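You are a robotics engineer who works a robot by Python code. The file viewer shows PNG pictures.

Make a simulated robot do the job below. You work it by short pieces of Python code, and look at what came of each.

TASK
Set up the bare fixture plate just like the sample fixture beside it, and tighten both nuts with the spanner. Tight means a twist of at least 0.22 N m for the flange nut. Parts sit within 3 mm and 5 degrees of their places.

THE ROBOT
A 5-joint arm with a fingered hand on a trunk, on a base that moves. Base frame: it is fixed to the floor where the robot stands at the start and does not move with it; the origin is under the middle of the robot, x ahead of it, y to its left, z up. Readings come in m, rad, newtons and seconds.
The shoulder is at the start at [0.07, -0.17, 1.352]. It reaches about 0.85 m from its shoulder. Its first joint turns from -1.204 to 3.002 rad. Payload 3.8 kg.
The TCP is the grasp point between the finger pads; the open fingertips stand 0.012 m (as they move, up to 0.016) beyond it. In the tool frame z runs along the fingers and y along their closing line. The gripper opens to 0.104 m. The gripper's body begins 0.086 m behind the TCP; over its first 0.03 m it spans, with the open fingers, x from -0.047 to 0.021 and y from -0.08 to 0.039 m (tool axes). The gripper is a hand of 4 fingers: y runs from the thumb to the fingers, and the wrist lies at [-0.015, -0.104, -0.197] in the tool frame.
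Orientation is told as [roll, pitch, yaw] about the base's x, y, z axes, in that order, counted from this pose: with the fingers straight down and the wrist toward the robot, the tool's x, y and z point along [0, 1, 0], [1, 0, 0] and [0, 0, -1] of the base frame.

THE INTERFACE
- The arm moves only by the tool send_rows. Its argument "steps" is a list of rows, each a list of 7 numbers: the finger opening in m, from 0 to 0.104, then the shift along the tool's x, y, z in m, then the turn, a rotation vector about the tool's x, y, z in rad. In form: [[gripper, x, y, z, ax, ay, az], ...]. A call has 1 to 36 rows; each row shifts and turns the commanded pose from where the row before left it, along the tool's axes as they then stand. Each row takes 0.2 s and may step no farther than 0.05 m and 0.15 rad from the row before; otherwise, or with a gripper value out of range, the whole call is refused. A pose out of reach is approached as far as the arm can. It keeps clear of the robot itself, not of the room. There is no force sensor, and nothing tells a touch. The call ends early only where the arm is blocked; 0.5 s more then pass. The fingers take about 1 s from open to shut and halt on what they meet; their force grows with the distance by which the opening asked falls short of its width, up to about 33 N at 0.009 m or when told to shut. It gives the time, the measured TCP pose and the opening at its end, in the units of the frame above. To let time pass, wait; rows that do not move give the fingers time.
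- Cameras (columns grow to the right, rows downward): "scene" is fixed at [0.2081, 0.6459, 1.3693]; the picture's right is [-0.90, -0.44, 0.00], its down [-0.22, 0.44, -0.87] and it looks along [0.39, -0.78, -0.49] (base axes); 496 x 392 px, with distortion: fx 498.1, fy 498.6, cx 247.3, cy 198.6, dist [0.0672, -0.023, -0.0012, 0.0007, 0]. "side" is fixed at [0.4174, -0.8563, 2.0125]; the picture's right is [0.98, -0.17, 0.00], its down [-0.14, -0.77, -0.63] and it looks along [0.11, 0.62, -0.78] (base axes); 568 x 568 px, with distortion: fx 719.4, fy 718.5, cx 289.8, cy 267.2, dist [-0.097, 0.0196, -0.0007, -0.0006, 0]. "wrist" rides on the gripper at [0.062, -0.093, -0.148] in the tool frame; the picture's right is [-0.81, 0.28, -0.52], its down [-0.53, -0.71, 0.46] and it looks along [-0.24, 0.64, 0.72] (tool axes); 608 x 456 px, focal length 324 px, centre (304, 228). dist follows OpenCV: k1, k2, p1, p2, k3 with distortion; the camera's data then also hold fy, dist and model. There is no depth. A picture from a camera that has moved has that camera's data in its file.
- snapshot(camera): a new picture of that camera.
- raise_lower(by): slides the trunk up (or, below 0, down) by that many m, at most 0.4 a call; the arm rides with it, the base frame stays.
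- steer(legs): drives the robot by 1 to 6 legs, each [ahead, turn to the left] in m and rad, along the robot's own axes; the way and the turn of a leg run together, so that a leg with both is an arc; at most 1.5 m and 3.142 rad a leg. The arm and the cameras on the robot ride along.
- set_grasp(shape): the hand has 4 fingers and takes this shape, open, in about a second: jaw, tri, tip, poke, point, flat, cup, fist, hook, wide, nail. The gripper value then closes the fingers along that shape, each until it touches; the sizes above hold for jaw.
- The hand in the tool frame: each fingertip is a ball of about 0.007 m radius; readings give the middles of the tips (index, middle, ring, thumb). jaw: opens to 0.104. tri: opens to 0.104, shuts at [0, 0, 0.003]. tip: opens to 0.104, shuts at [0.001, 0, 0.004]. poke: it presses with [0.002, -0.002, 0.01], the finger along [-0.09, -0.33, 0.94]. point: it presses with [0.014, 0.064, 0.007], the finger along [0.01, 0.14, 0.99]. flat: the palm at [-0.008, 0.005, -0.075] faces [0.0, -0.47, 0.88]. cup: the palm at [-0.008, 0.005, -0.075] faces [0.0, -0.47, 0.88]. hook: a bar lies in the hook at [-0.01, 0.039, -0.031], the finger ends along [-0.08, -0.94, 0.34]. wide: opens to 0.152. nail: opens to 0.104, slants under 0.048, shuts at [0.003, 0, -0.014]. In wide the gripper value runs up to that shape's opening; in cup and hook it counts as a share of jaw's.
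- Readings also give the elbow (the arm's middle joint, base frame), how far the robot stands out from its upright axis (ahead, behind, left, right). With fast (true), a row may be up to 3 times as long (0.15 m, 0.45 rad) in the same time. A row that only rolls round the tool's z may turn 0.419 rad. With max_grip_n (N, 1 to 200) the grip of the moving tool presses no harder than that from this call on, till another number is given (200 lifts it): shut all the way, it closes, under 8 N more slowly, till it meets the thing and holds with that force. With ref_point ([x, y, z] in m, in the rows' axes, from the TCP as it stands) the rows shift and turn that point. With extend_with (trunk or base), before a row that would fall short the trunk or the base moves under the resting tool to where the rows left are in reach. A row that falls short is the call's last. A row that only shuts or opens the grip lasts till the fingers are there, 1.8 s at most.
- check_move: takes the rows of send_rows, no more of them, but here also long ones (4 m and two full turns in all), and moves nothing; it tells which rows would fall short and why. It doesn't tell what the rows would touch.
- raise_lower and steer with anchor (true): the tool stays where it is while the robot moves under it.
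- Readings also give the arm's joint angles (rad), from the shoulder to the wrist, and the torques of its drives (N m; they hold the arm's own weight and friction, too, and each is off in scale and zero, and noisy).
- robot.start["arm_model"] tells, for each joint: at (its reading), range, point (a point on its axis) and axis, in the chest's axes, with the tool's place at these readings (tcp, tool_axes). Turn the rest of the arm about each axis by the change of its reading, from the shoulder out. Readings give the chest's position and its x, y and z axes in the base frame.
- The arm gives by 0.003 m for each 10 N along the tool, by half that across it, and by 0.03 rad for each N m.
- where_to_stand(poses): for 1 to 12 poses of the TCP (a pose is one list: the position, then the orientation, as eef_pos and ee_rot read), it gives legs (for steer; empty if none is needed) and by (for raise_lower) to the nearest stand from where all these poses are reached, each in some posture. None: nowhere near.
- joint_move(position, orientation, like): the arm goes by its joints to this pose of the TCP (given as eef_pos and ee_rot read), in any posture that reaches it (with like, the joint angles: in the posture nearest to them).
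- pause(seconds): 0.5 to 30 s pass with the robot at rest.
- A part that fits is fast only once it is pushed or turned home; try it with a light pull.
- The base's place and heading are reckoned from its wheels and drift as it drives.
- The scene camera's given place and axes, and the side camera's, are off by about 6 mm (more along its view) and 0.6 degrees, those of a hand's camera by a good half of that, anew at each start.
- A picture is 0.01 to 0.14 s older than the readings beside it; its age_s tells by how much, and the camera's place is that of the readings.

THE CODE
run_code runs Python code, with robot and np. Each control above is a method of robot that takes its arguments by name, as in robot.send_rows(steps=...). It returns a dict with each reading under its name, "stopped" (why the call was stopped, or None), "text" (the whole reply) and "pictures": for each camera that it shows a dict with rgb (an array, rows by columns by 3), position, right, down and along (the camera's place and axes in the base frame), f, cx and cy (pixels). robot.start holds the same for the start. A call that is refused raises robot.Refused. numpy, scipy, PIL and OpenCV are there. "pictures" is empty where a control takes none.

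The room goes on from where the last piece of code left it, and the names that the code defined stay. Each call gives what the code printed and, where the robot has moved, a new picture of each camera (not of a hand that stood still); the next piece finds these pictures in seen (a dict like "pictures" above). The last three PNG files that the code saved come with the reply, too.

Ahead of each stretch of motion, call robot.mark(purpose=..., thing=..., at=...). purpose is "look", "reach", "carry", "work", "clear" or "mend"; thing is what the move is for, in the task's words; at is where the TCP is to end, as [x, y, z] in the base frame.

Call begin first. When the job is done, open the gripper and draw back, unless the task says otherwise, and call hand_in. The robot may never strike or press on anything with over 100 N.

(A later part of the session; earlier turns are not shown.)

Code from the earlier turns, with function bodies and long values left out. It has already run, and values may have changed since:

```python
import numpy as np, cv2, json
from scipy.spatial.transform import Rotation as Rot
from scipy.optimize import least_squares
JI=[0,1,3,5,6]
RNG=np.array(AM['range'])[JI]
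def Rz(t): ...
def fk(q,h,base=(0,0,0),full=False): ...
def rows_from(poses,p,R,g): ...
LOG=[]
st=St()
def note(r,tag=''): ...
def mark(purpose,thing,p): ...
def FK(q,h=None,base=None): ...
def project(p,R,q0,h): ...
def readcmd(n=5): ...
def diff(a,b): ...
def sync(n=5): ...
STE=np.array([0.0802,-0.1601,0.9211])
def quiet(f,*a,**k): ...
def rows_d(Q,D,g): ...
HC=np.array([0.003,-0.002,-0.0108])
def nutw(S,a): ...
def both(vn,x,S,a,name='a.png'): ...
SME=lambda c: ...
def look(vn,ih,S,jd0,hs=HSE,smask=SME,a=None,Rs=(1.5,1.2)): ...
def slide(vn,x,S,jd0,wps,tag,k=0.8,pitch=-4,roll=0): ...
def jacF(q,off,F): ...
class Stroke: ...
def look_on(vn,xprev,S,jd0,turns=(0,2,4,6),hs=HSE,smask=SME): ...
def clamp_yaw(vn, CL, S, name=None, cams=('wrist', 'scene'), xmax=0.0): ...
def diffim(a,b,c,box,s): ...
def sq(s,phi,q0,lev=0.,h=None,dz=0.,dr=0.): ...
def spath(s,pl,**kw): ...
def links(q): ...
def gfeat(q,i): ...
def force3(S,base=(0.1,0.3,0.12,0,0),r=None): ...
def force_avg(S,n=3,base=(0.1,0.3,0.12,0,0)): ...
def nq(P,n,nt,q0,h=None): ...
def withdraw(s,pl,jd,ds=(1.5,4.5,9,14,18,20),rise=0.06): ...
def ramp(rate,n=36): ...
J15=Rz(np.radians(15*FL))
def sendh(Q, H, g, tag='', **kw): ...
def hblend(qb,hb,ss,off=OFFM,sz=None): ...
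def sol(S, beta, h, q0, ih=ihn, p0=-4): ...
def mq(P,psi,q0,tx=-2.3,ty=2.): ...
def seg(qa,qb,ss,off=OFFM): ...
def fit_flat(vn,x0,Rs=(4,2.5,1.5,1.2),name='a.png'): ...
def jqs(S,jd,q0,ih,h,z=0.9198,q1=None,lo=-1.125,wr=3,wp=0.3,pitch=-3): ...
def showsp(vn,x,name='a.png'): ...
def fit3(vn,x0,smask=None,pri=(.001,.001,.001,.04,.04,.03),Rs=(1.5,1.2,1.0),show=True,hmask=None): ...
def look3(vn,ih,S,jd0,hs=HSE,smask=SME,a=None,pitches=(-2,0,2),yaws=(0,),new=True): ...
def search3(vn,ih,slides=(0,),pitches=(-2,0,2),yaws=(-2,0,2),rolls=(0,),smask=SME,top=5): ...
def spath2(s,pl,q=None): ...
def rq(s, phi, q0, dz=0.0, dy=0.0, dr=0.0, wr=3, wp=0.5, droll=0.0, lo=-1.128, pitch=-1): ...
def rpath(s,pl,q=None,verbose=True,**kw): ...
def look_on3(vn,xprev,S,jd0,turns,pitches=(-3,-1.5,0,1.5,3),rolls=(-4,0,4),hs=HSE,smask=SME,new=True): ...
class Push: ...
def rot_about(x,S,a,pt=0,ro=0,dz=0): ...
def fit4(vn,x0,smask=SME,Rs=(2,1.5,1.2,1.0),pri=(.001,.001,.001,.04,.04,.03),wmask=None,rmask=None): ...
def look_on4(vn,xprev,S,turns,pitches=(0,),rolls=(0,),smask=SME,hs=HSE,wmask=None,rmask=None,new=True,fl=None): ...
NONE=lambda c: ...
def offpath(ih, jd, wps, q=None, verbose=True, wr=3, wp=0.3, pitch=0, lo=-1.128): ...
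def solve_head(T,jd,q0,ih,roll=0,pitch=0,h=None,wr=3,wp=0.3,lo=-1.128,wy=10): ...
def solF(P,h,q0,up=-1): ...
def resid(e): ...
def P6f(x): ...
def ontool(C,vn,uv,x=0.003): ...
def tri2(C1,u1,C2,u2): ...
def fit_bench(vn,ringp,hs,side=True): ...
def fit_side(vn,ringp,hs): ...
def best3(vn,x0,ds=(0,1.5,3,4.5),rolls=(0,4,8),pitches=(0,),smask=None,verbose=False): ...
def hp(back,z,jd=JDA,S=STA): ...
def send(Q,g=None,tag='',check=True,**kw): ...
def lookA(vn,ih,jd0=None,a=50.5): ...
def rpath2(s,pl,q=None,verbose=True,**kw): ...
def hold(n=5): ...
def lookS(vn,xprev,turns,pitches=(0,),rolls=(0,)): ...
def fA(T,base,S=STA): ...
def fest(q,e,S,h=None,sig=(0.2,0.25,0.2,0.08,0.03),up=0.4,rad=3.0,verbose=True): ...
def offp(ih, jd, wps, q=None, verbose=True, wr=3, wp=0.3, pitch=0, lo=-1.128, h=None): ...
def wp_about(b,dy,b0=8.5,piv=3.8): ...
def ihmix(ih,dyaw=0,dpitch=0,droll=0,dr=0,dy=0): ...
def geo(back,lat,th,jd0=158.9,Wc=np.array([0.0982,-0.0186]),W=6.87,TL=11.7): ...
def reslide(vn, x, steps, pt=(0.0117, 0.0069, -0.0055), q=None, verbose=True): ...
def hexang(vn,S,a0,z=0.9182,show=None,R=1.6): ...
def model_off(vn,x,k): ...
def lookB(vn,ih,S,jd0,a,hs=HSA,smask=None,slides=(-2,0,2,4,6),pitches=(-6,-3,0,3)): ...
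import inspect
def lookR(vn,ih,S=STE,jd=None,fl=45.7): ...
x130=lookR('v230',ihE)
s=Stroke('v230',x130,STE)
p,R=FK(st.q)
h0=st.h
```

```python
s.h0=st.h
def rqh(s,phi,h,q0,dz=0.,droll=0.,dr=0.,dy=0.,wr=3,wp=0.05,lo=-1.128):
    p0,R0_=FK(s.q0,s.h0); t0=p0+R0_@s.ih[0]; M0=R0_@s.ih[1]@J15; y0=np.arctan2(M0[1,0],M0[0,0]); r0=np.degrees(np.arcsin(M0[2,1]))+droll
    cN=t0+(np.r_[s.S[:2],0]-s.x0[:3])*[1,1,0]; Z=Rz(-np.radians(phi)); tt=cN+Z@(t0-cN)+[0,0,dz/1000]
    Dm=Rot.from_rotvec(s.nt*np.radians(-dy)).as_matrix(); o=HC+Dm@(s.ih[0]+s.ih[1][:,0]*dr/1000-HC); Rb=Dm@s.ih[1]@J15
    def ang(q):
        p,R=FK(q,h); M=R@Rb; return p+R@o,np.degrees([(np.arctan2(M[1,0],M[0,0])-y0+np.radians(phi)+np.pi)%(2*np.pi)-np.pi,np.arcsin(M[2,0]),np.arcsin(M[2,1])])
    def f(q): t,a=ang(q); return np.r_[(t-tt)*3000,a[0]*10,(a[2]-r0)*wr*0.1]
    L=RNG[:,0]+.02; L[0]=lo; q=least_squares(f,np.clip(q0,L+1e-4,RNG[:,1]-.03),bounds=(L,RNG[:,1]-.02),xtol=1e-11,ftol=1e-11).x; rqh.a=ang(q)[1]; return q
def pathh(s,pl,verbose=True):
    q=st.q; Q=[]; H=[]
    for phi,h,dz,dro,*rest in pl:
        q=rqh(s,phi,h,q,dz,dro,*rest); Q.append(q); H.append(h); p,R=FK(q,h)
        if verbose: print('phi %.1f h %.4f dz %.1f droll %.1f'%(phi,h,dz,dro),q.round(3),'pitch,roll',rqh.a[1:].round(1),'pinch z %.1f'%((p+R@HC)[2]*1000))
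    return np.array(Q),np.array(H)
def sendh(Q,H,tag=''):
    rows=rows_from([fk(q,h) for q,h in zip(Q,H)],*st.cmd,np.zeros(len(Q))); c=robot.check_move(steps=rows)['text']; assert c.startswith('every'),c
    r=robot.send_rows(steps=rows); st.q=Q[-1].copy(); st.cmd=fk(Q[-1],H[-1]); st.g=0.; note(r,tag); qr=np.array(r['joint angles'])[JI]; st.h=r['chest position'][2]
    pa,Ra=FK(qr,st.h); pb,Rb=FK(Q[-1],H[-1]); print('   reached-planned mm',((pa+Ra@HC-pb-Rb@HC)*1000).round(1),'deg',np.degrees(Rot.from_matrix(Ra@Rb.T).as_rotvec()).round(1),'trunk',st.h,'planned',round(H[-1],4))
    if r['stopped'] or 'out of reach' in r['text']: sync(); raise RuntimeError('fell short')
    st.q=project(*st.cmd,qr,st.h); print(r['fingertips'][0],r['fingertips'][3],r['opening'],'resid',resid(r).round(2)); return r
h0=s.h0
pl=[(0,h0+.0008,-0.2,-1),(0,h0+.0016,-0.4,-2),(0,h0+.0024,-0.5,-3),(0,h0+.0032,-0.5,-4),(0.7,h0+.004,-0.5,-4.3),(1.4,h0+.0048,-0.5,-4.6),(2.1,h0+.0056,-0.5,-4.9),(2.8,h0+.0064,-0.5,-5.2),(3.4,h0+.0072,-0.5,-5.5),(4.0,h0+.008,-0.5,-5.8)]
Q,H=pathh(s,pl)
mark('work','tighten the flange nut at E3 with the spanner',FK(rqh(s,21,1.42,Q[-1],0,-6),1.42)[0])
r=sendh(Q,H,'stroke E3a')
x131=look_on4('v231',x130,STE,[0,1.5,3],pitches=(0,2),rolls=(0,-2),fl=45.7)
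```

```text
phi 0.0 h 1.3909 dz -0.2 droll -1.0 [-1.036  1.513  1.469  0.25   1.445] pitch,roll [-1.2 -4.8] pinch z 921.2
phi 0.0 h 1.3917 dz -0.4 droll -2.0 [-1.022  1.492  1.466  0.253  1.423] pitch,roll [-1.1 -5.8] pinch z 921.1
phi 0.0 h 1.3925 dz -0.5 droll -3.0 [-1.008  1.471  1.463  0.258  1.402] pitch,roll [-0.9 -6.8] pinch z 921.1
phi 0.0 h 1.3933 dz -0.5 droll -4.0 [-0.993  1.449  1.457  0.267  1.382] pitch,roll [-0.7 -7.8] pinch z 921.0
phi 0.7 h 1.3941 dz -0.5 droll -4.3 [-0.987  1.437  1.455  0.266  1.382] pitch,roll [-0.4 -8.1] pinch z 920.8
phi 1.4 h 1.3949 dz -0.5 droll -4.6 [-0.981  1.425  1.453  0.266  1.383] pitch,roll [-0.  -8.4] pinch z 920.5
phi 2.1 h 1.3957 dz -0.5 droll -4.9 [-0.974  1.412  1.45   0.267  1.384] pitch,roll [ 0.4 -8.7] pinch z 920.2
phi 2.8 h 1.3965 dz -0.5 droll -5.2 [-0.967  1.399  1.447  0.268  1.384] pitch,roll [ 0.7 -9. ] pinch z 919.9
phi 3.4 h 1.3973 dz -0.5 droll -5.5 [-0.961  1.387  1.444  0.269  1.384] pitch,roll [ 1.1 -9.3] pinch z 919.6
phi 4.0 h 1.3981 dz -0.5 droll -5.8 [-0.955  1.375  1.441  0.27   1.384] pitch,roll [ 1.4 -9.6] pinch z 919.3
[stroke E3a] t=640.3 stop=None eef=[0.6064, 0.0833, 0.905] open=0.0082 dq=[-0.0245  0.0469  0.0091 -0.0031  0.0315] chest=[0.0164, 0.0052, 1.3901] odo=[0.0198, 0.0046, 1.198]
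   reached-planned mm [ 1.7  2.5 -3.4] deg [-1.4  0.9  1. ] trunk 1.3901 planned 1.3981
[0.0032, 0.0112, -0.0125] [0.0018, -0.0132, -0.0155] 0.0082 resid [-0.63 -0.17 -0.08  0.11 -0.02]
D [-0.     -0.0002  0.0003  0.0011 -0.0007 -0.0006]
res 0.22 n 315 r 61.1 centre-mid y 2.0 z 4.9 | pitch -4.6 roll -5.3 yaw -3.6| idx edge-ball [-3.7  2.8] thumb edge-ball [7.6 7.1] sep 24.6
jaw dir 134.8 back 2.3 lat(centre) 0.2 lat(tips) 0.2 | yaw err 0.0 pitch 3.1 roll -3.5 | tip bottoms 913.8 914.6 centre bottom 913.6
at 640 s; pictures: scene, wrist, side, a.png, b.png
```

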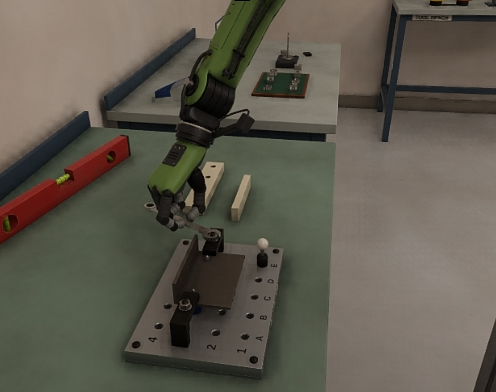

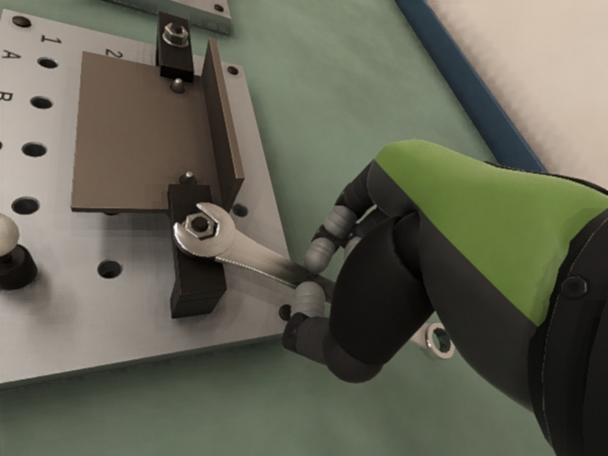

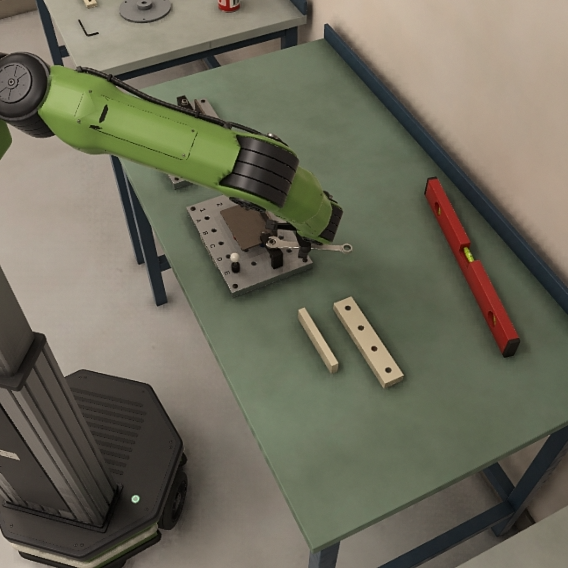

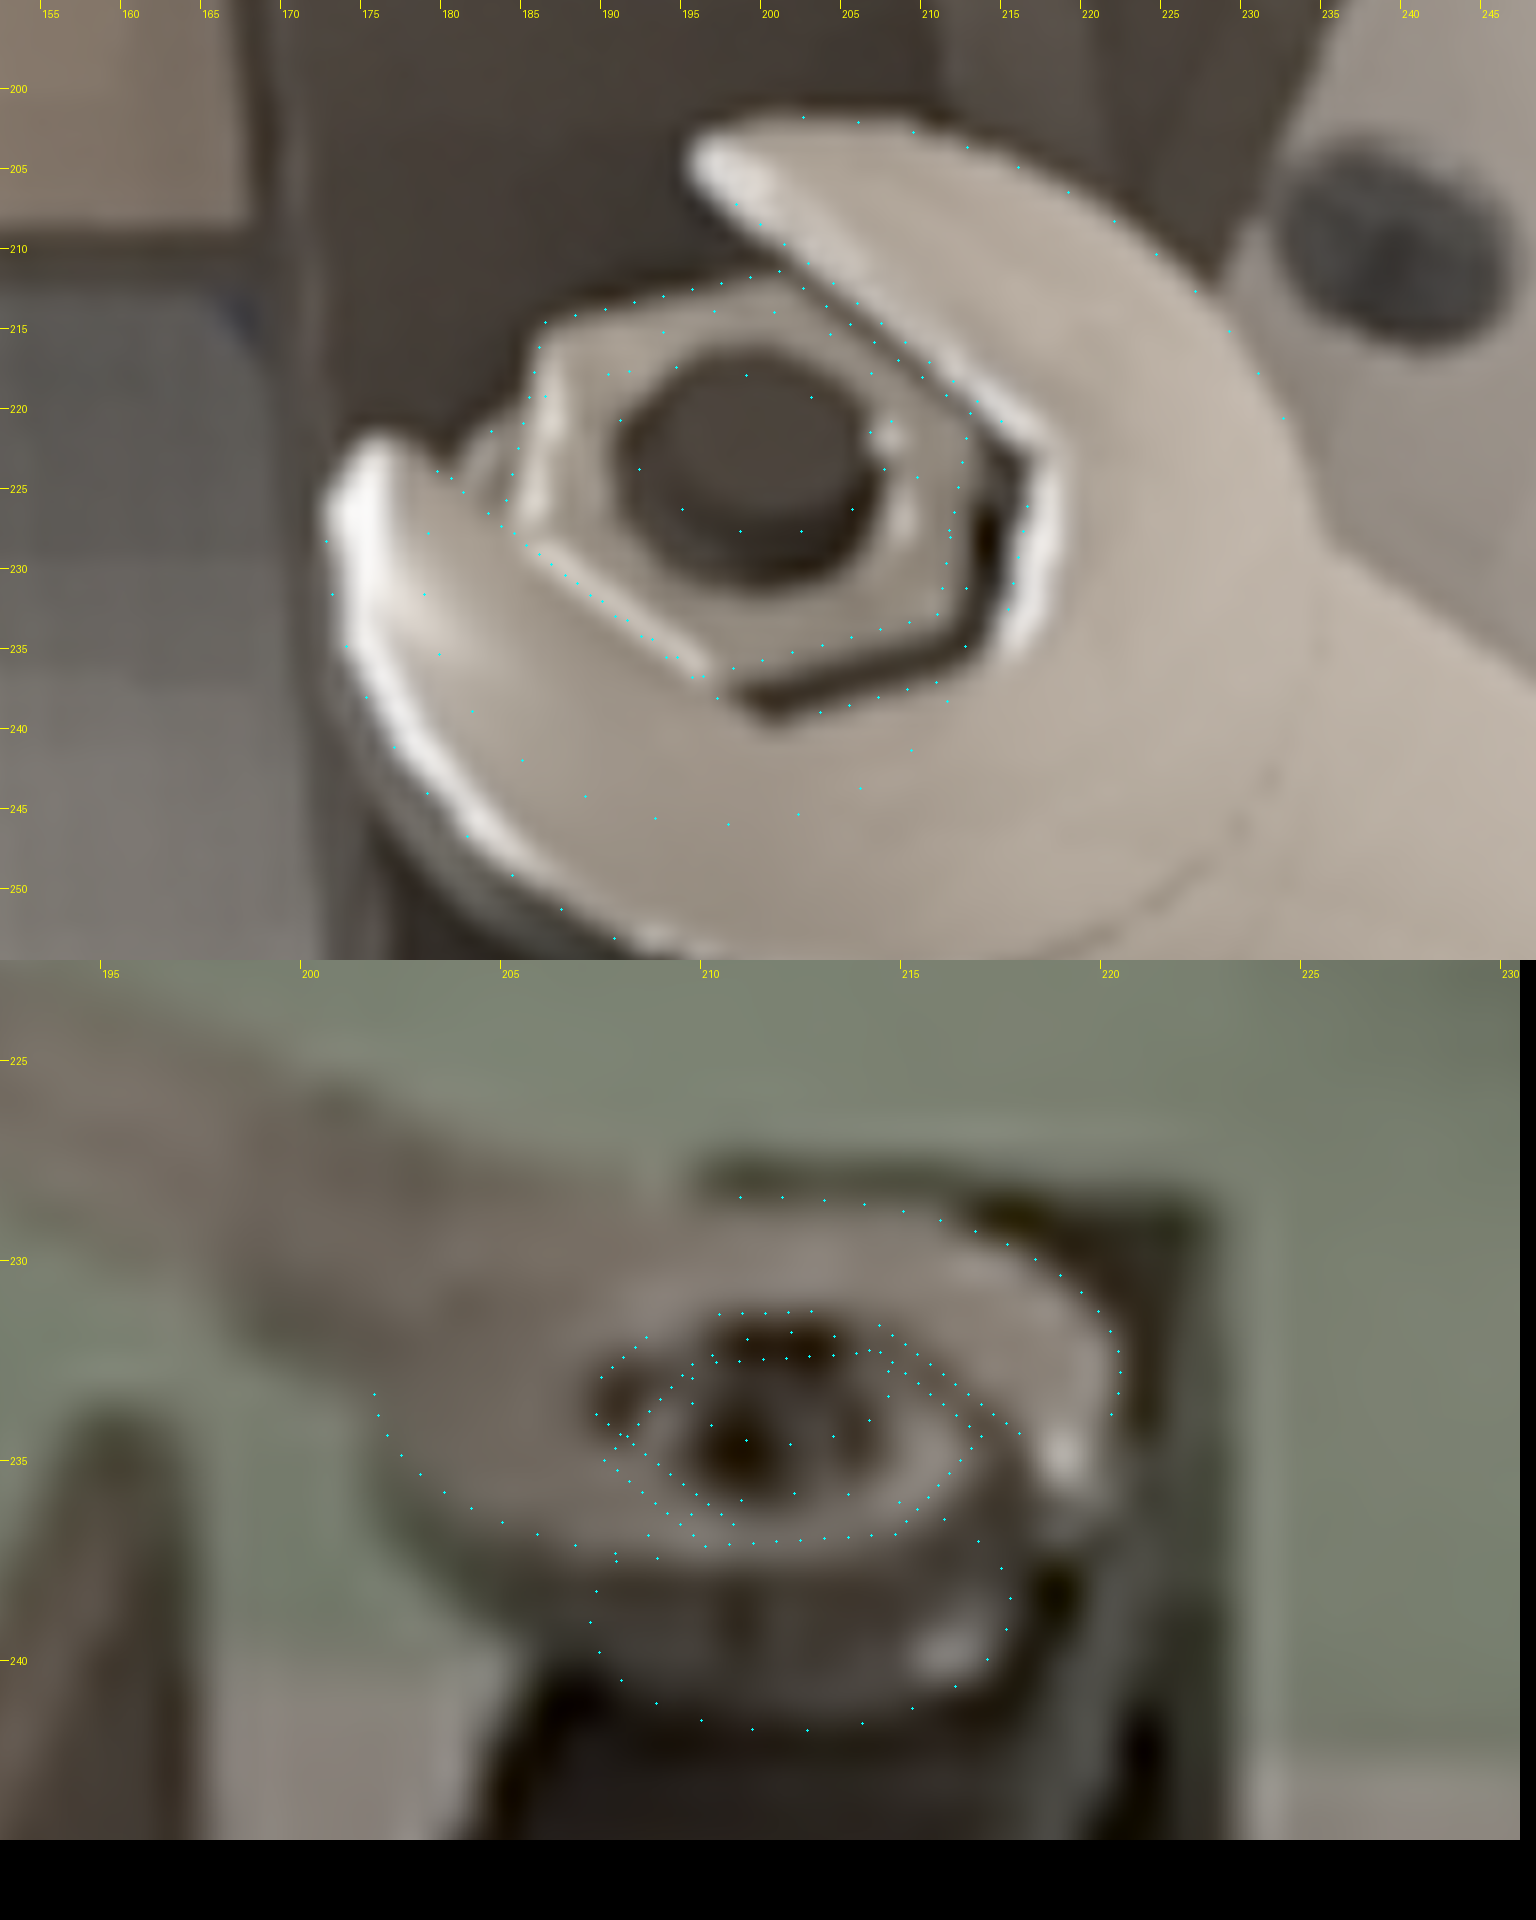

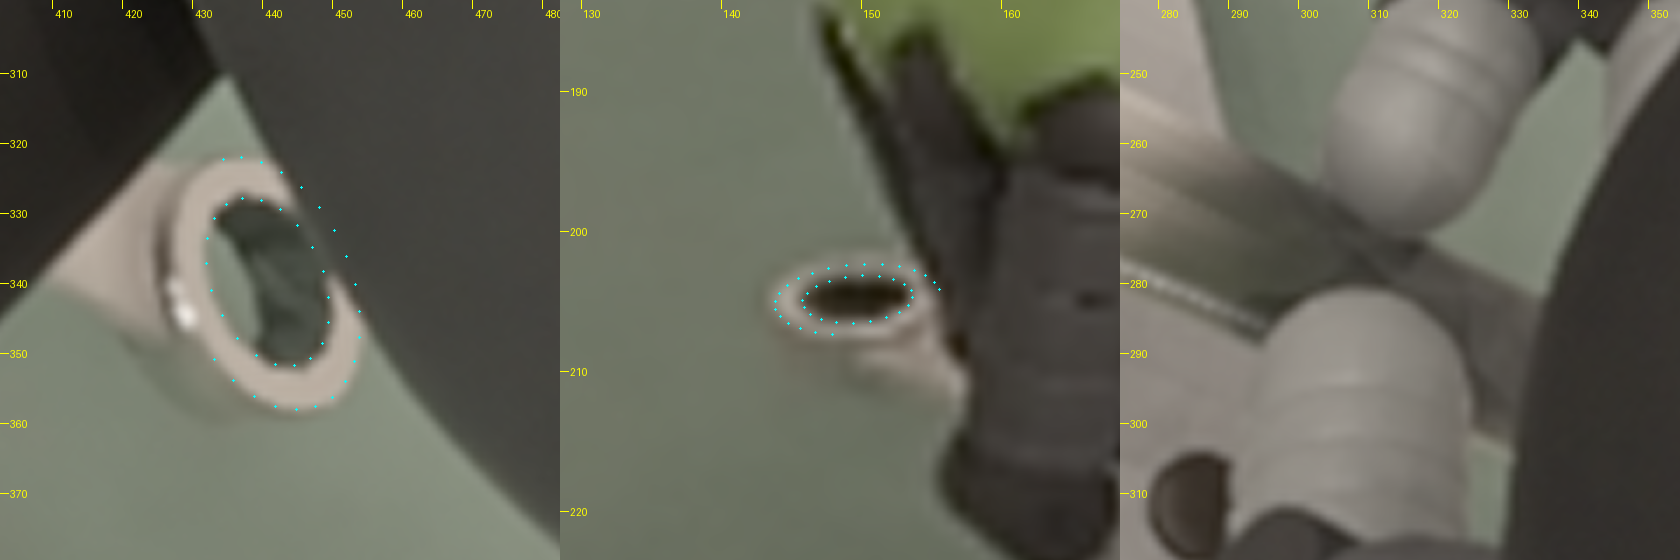

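```python
def lift2(by):
    hb=st.h; r=robot.raise_lower(by=float(by)); st.h=r['chest position'][2]; quiet(note,r,'trunk'); exp=(st.cmd[0]+[0,0,st.h-hb],st.cmd[1]); c=readcmd(9)
    print('trunk',hb,'->',st.h,r['chest position'],'cmd read - ridden',diff(c,exp).round(1)); qr=np.array(r['joint angles'])[JI].astype(float); print('cmd read - arm',diff(c,fk(qr,st.h)).round(1))
    print(r['fingertips'][0],r['fingertips'][3],r['opening'],'resid',resid(r).round(2)); st.cmd=exp; st.q=project(*st.cmd,qr,st.h); lift2.c=c; return r
print('before: cmd read - tracked',diff(readcmd(9),st.cmd).round(1))
r=lift2(0.007)
x132=look_on4('v232',x131,STE,[0,1],pitches=(-7,-5,-3,0),rolls=(0,),fl=45.7)
```

```text
before: cmd read - tracked [ 2.8 -0.4 -2.  -5.3 25.6 14.3]
trunk 1.3901 -> 1.3978 [0.0152, 0.0049, 1.3978] cmd read - ridden [ 3.3 -1.  -3.8 -3.8 26.4 15.2]
cmd read - arm [ 0.7 -1.2 -0.5 -2.3 -1.7 -0.5]
[0.0032, 0.0112, -0.0125] [0.0018, -0.0132, -0.0155] 0.0081 resid [-0.25  0.45 -0.24 -0.1   0.05]
D [-0.0002 -0.     -0.0001 -0.0007 -0.0017  0.0008]
res 0.23 n 290 r 61.1 centre-mid y 1.9 z 5.3 | pitch -10.7 roll -2.7 yaw -3.2| idx edge-ball [-3.7  3.5] thumb edge-ball [7.5 7.1] sep 24.6
jaw dir 134.6 back 2.3 lat(centre) 0.1 lat(tips) 0.1 | yaw err 0.0 pitch -3.5 roll -2.5 | tip bottoms 913.3 913.9 centre bottom 914.2
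at 641 s; pictures: scene, wrist, side, a.png, b.png
```

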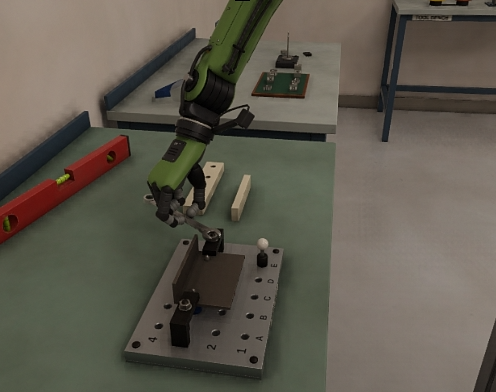

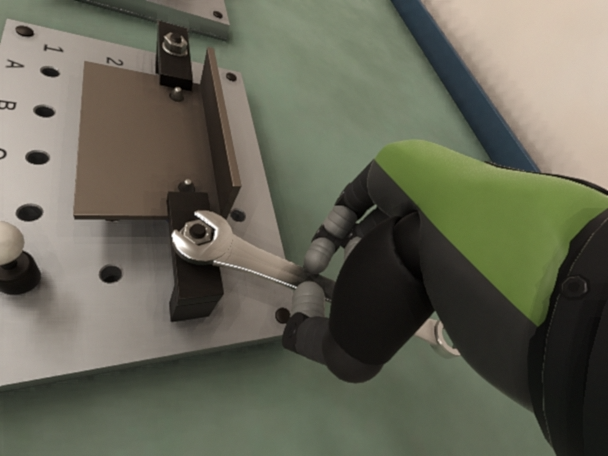

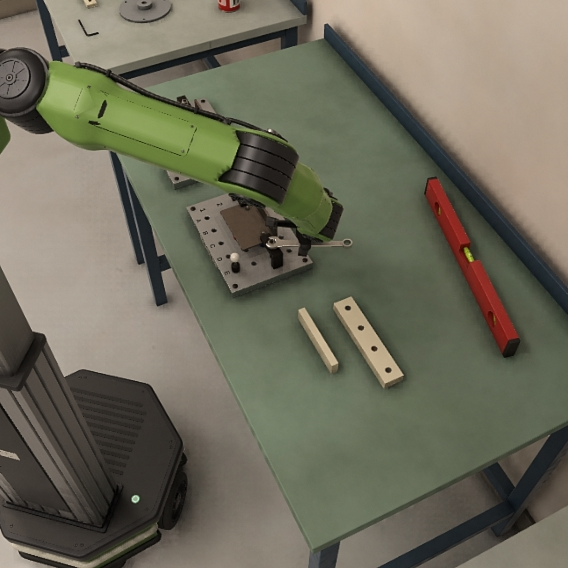

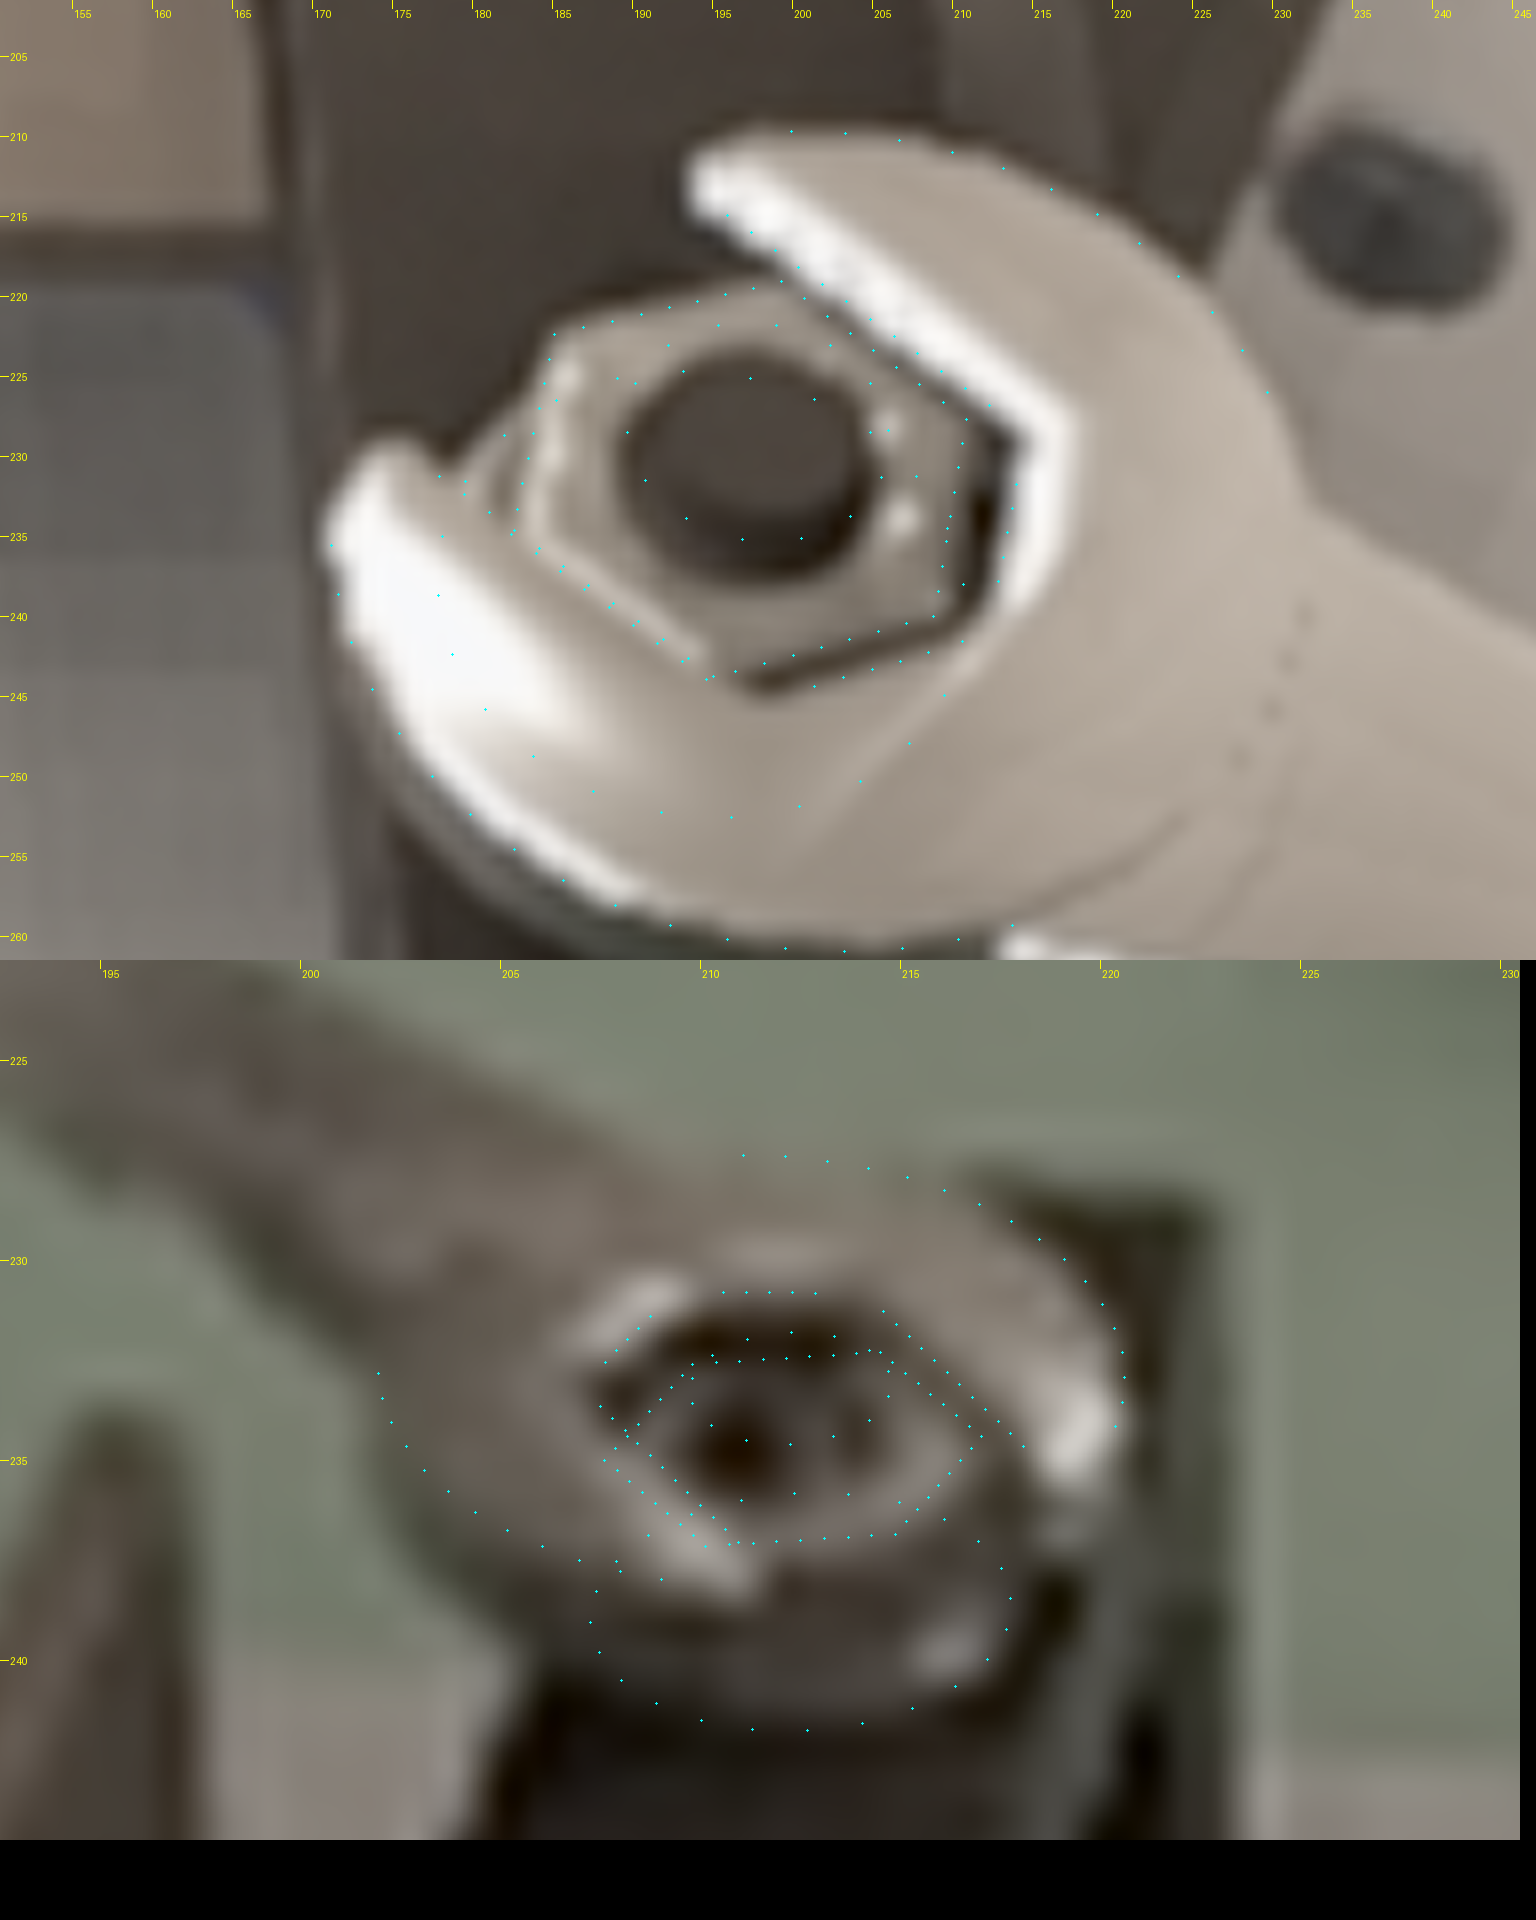

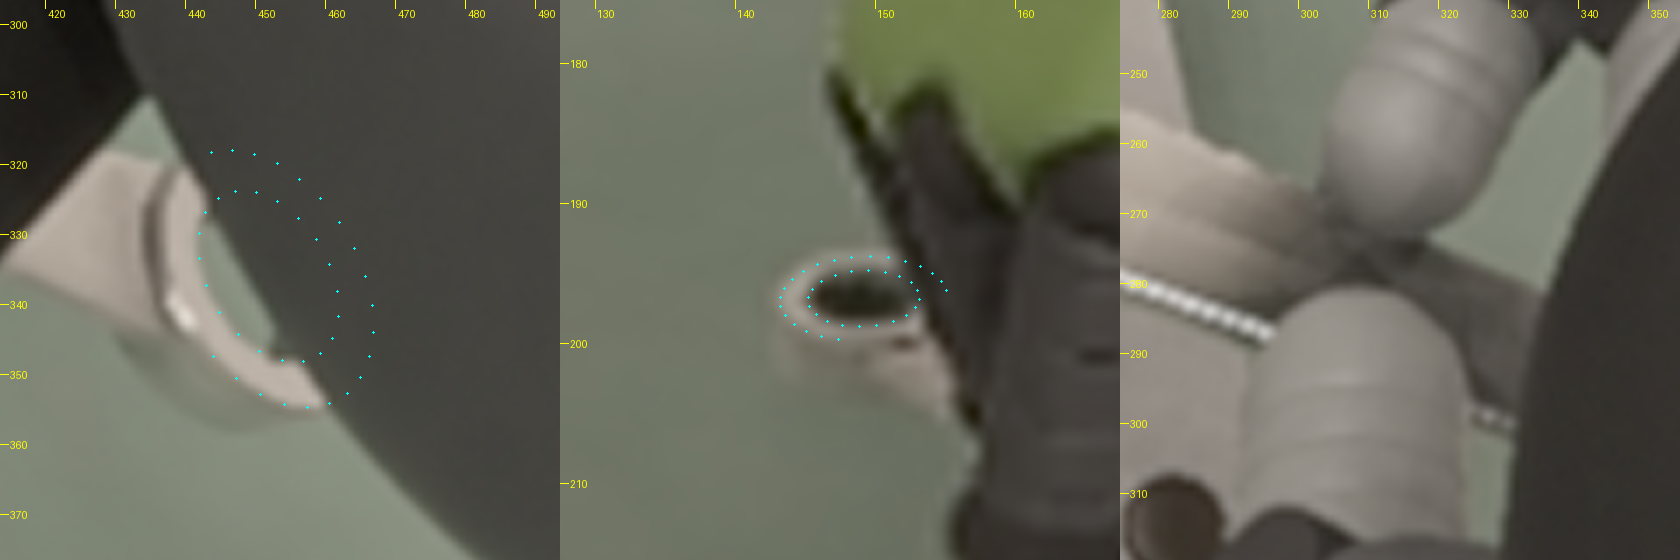

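```python
sync(9)
def where(s,q=None,h=None):
    q=st.q if q is None else q
    p0,R0_=FK(s.q0,s.h0); t0=p0+R0_@s.ih[0]; M0=R0_@s.ih[1]@J15; p,R=FK(q,h); t=p+R@s.ih[0]; M=R@s.ih[1]@J15
    phi=-np.degrees(np.arctan2(M[1,0],M[0,0])-np.arctan2(M0[1,0],M0[0,0])); cN=t0+(np.r_[s.S[:2],0]-s.x0[:3])*[1,1,0]; tt=cN+Rz(-np.radians(phi))@(t0-cN)
    e=M[:,0]*[1,1,0]; e/=np.linalg.norm(e); l=np.array([-e[1],e[0],0]); d=(t-tt)*1000
    print('phi %.1f head off: fwd %.1f left %.1f dz %.1f | droll %.1f rigid pitch %.1f pinch z %.1f'%(phi,d@e,d@l,d[2],np.degrees(np.arcsin(M[2,1])-np.arcsin(M0[2,1])),np.degrees(np.arcsin(M[2,0])),(p+R@HC)[2]*1000)); return phi,d
where(s); where(s,np.array(st.r['joint angles'])[JI])
h=st.h
Q,H=pathh(s,[(4,h,2.5,-4),(5.5,h,1.2,-4),(7,h,0,-4),(8.2,h,-1,-4),(9,h,-1.6,-4)])
```

```text
sync: reported-projected [ 0.3 -0.2 -0.6  0.2  0.2  0.1] projected-read [ 0.3 -1.   0.  -2.3 -1.9 -0.7]
phi 3.2 head off: fwd -0.4 left -2.4 dz 3.8 | droll -4.4 rigid pitch 1.0 pinch z 923.7
phi 3.1 head off: fwd 0.5 left -1.9 dz 4.0 | droll -4.2 rigid pitch 1.1 pinch z 923.7
phi 4.0 h 1.3978 dz 2.5 droll -4.0 [-0.98   1.414  1.448  0.267  1.425] pitch,roll [ 1.4 -7.8] pinch z 921.9
phi 5.5 h 1.3978 dz 1.2 droll -4.0 [-0.976  1.4    1.447  0.26   1.438] pitch,roll [ 1.9 -7.8] pinch z 920.0
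phi 7.0 h 1.3978 dz 0.0 droll -4.0 [-0.97   1.386  1.445  0.255  1.452] pitch,roll [ 2.6 -7.8] pinch z 918.2
phi 8.2 h 1.3978 dz -1.0 droll -4.0 [-0.966  1.374  1.444  0.252  1.462] pitch,roll [ 3.1 -7.8] pinch z 916.7
phi 9.0 h 1.3978 dz -1.6 droll -4.0 [-0.963  1.366  1.442  0.25   1.469] pitch,roll [ 3.5 -7.8] pinch z 915.7
at 641 s; pictures: scene, wrist, side
```

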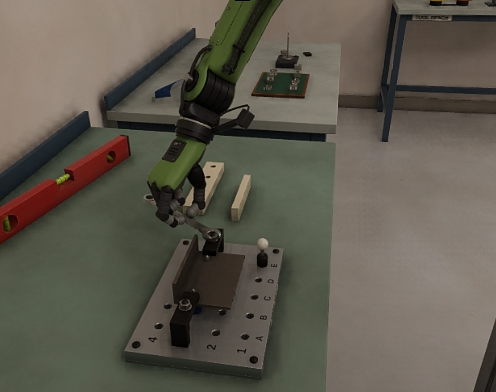

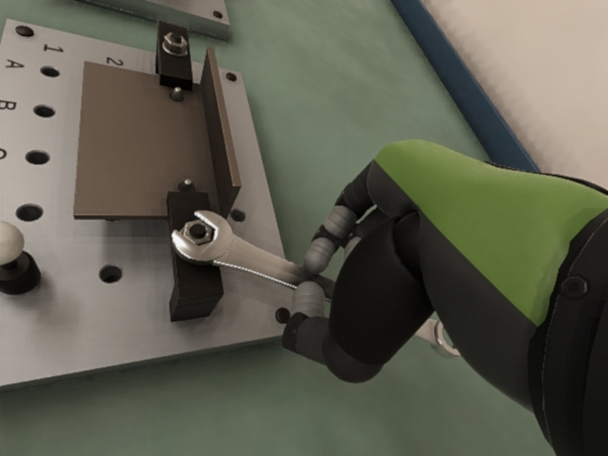

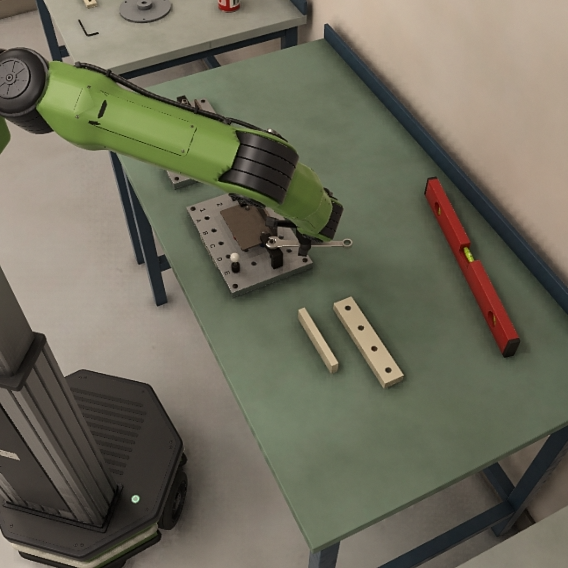

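```python
h=st.h
Q,H=pathh(s,[(2.5,h,3.0,-4,0,-1),(4,h,2.0,-3.8,0,0),(5.5,h,1.0,-3.6,0,0.5),(7,h,0,-3.6,0,1),(8.3,h,-1,-3.6,0,1.3),(9.5,h,-1.8,-3.6,0,1.5)])
r=sendh(Q,H,'stroke E3b')
T=hold(3); BE=np.array([0.2,0.2,-0.12,0.02,0.]); qr=np.array(st.r['joint angles'])[JI]; fest(qr,T.mean(0)-BE,STE,st.h)
x133=look_on4('v233',x132,STE,[1,3,5],pitches=(3,5,7),rolls=(0,),fl=43)
```

```text
phi 2.5 h 1.3978 dz 3.0 droll -4.0 [-0.982  1.422  1.451  0.263  1.422] pitch,roll [ 0.9 -7.8] pinch z 922.9
phi 4.0 h 1.3978 dz 2.0 droll -3.8 [-0.984  1.419  1.452  0.258  1.427] pitch,roll [ 1.1 -7.6] pinch z 921.7
phi 5.5 h 1.3978 dz 1.0 droll -3.6 [-0.984  1.413  1.453  0.251  1.438] pitch,roll [ 1.4 -7.4] pinch z 920.3
phi 7.0 h 1.3978 dz 0.0 droll -3.6 [-0.98   1.402  1.452  0.249  1.446] pitch,roll [ 1.9 -7.4] pinch z 918.8
phi 8.3 h 1.3978 dz -1.0 droll -3.6 [-0.977  1.391  1.451  0.245  1.453] pitch,roll [ 2.3 -7.4] pinch z 917.4
phi 9.5 h 1.3978 dz -1.8 droll -3.6 [-0.973  1.38   1.449  0.244  1.461] pitch,roll [ 2.8 -7.4] pinch z 916.0
[stroke E3b] t=642.6 stop=None eef=[0.6033, 0.0759, 0.903] open=0.0083 dq=[-0.0011  0.004   0.0034 -0.0068  0.0025] chest=[0.016, 0.006, 1.3978] odo=[0.0198, 0.0047, 1.198]
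   reached-planned mm [0.6 0.7 0.3] deg [-0.2 -0.1 -0. ] trunk 1.3978 planned 1.3978
[0.003, 0.012, -0.0136] [0.0021, -0.012, -0.0158] 0.0083 resid [-3.05 -2.05  0.49  0.3  -0.02]
resid mean [-2.87 -1.51  0.27  0.29 -0.01] sd [0.21 0.36 0.24 0.03 0.02]
e [-3.07 -1.71  0.39  0.27 -0.01] F [ 6.17 -1.59  0.03] +- [0.41 0.28 0.39] r 61.4 twist 0.379 +- 0.025 misfit [-0.13  0.23  0.08 -0.04  0.02]
D [ 0.0009  0.     -0.0007 -0.0022 -0.0023 -0.    ]
res 0.23 n 315 r 60.4 centre-mid y 2.5 z 6.4 | pitch -4.7 roll -3.2 yaw -3.0| idx edge-ball [-2.9  4.9] thumb edge-ball [7.9 7.9] sep 24.1
jaw dir 129.3 back 1.9 lat(centre) -0.1 lat(tips) -0.1 | yaw err 0.0 pitch 4.0 roll -0.9 | tip bottoms 914.7 914.9 centre bottom 914.0
at 644 s; pictures: scene, wrist, side, a.png, b.png
```

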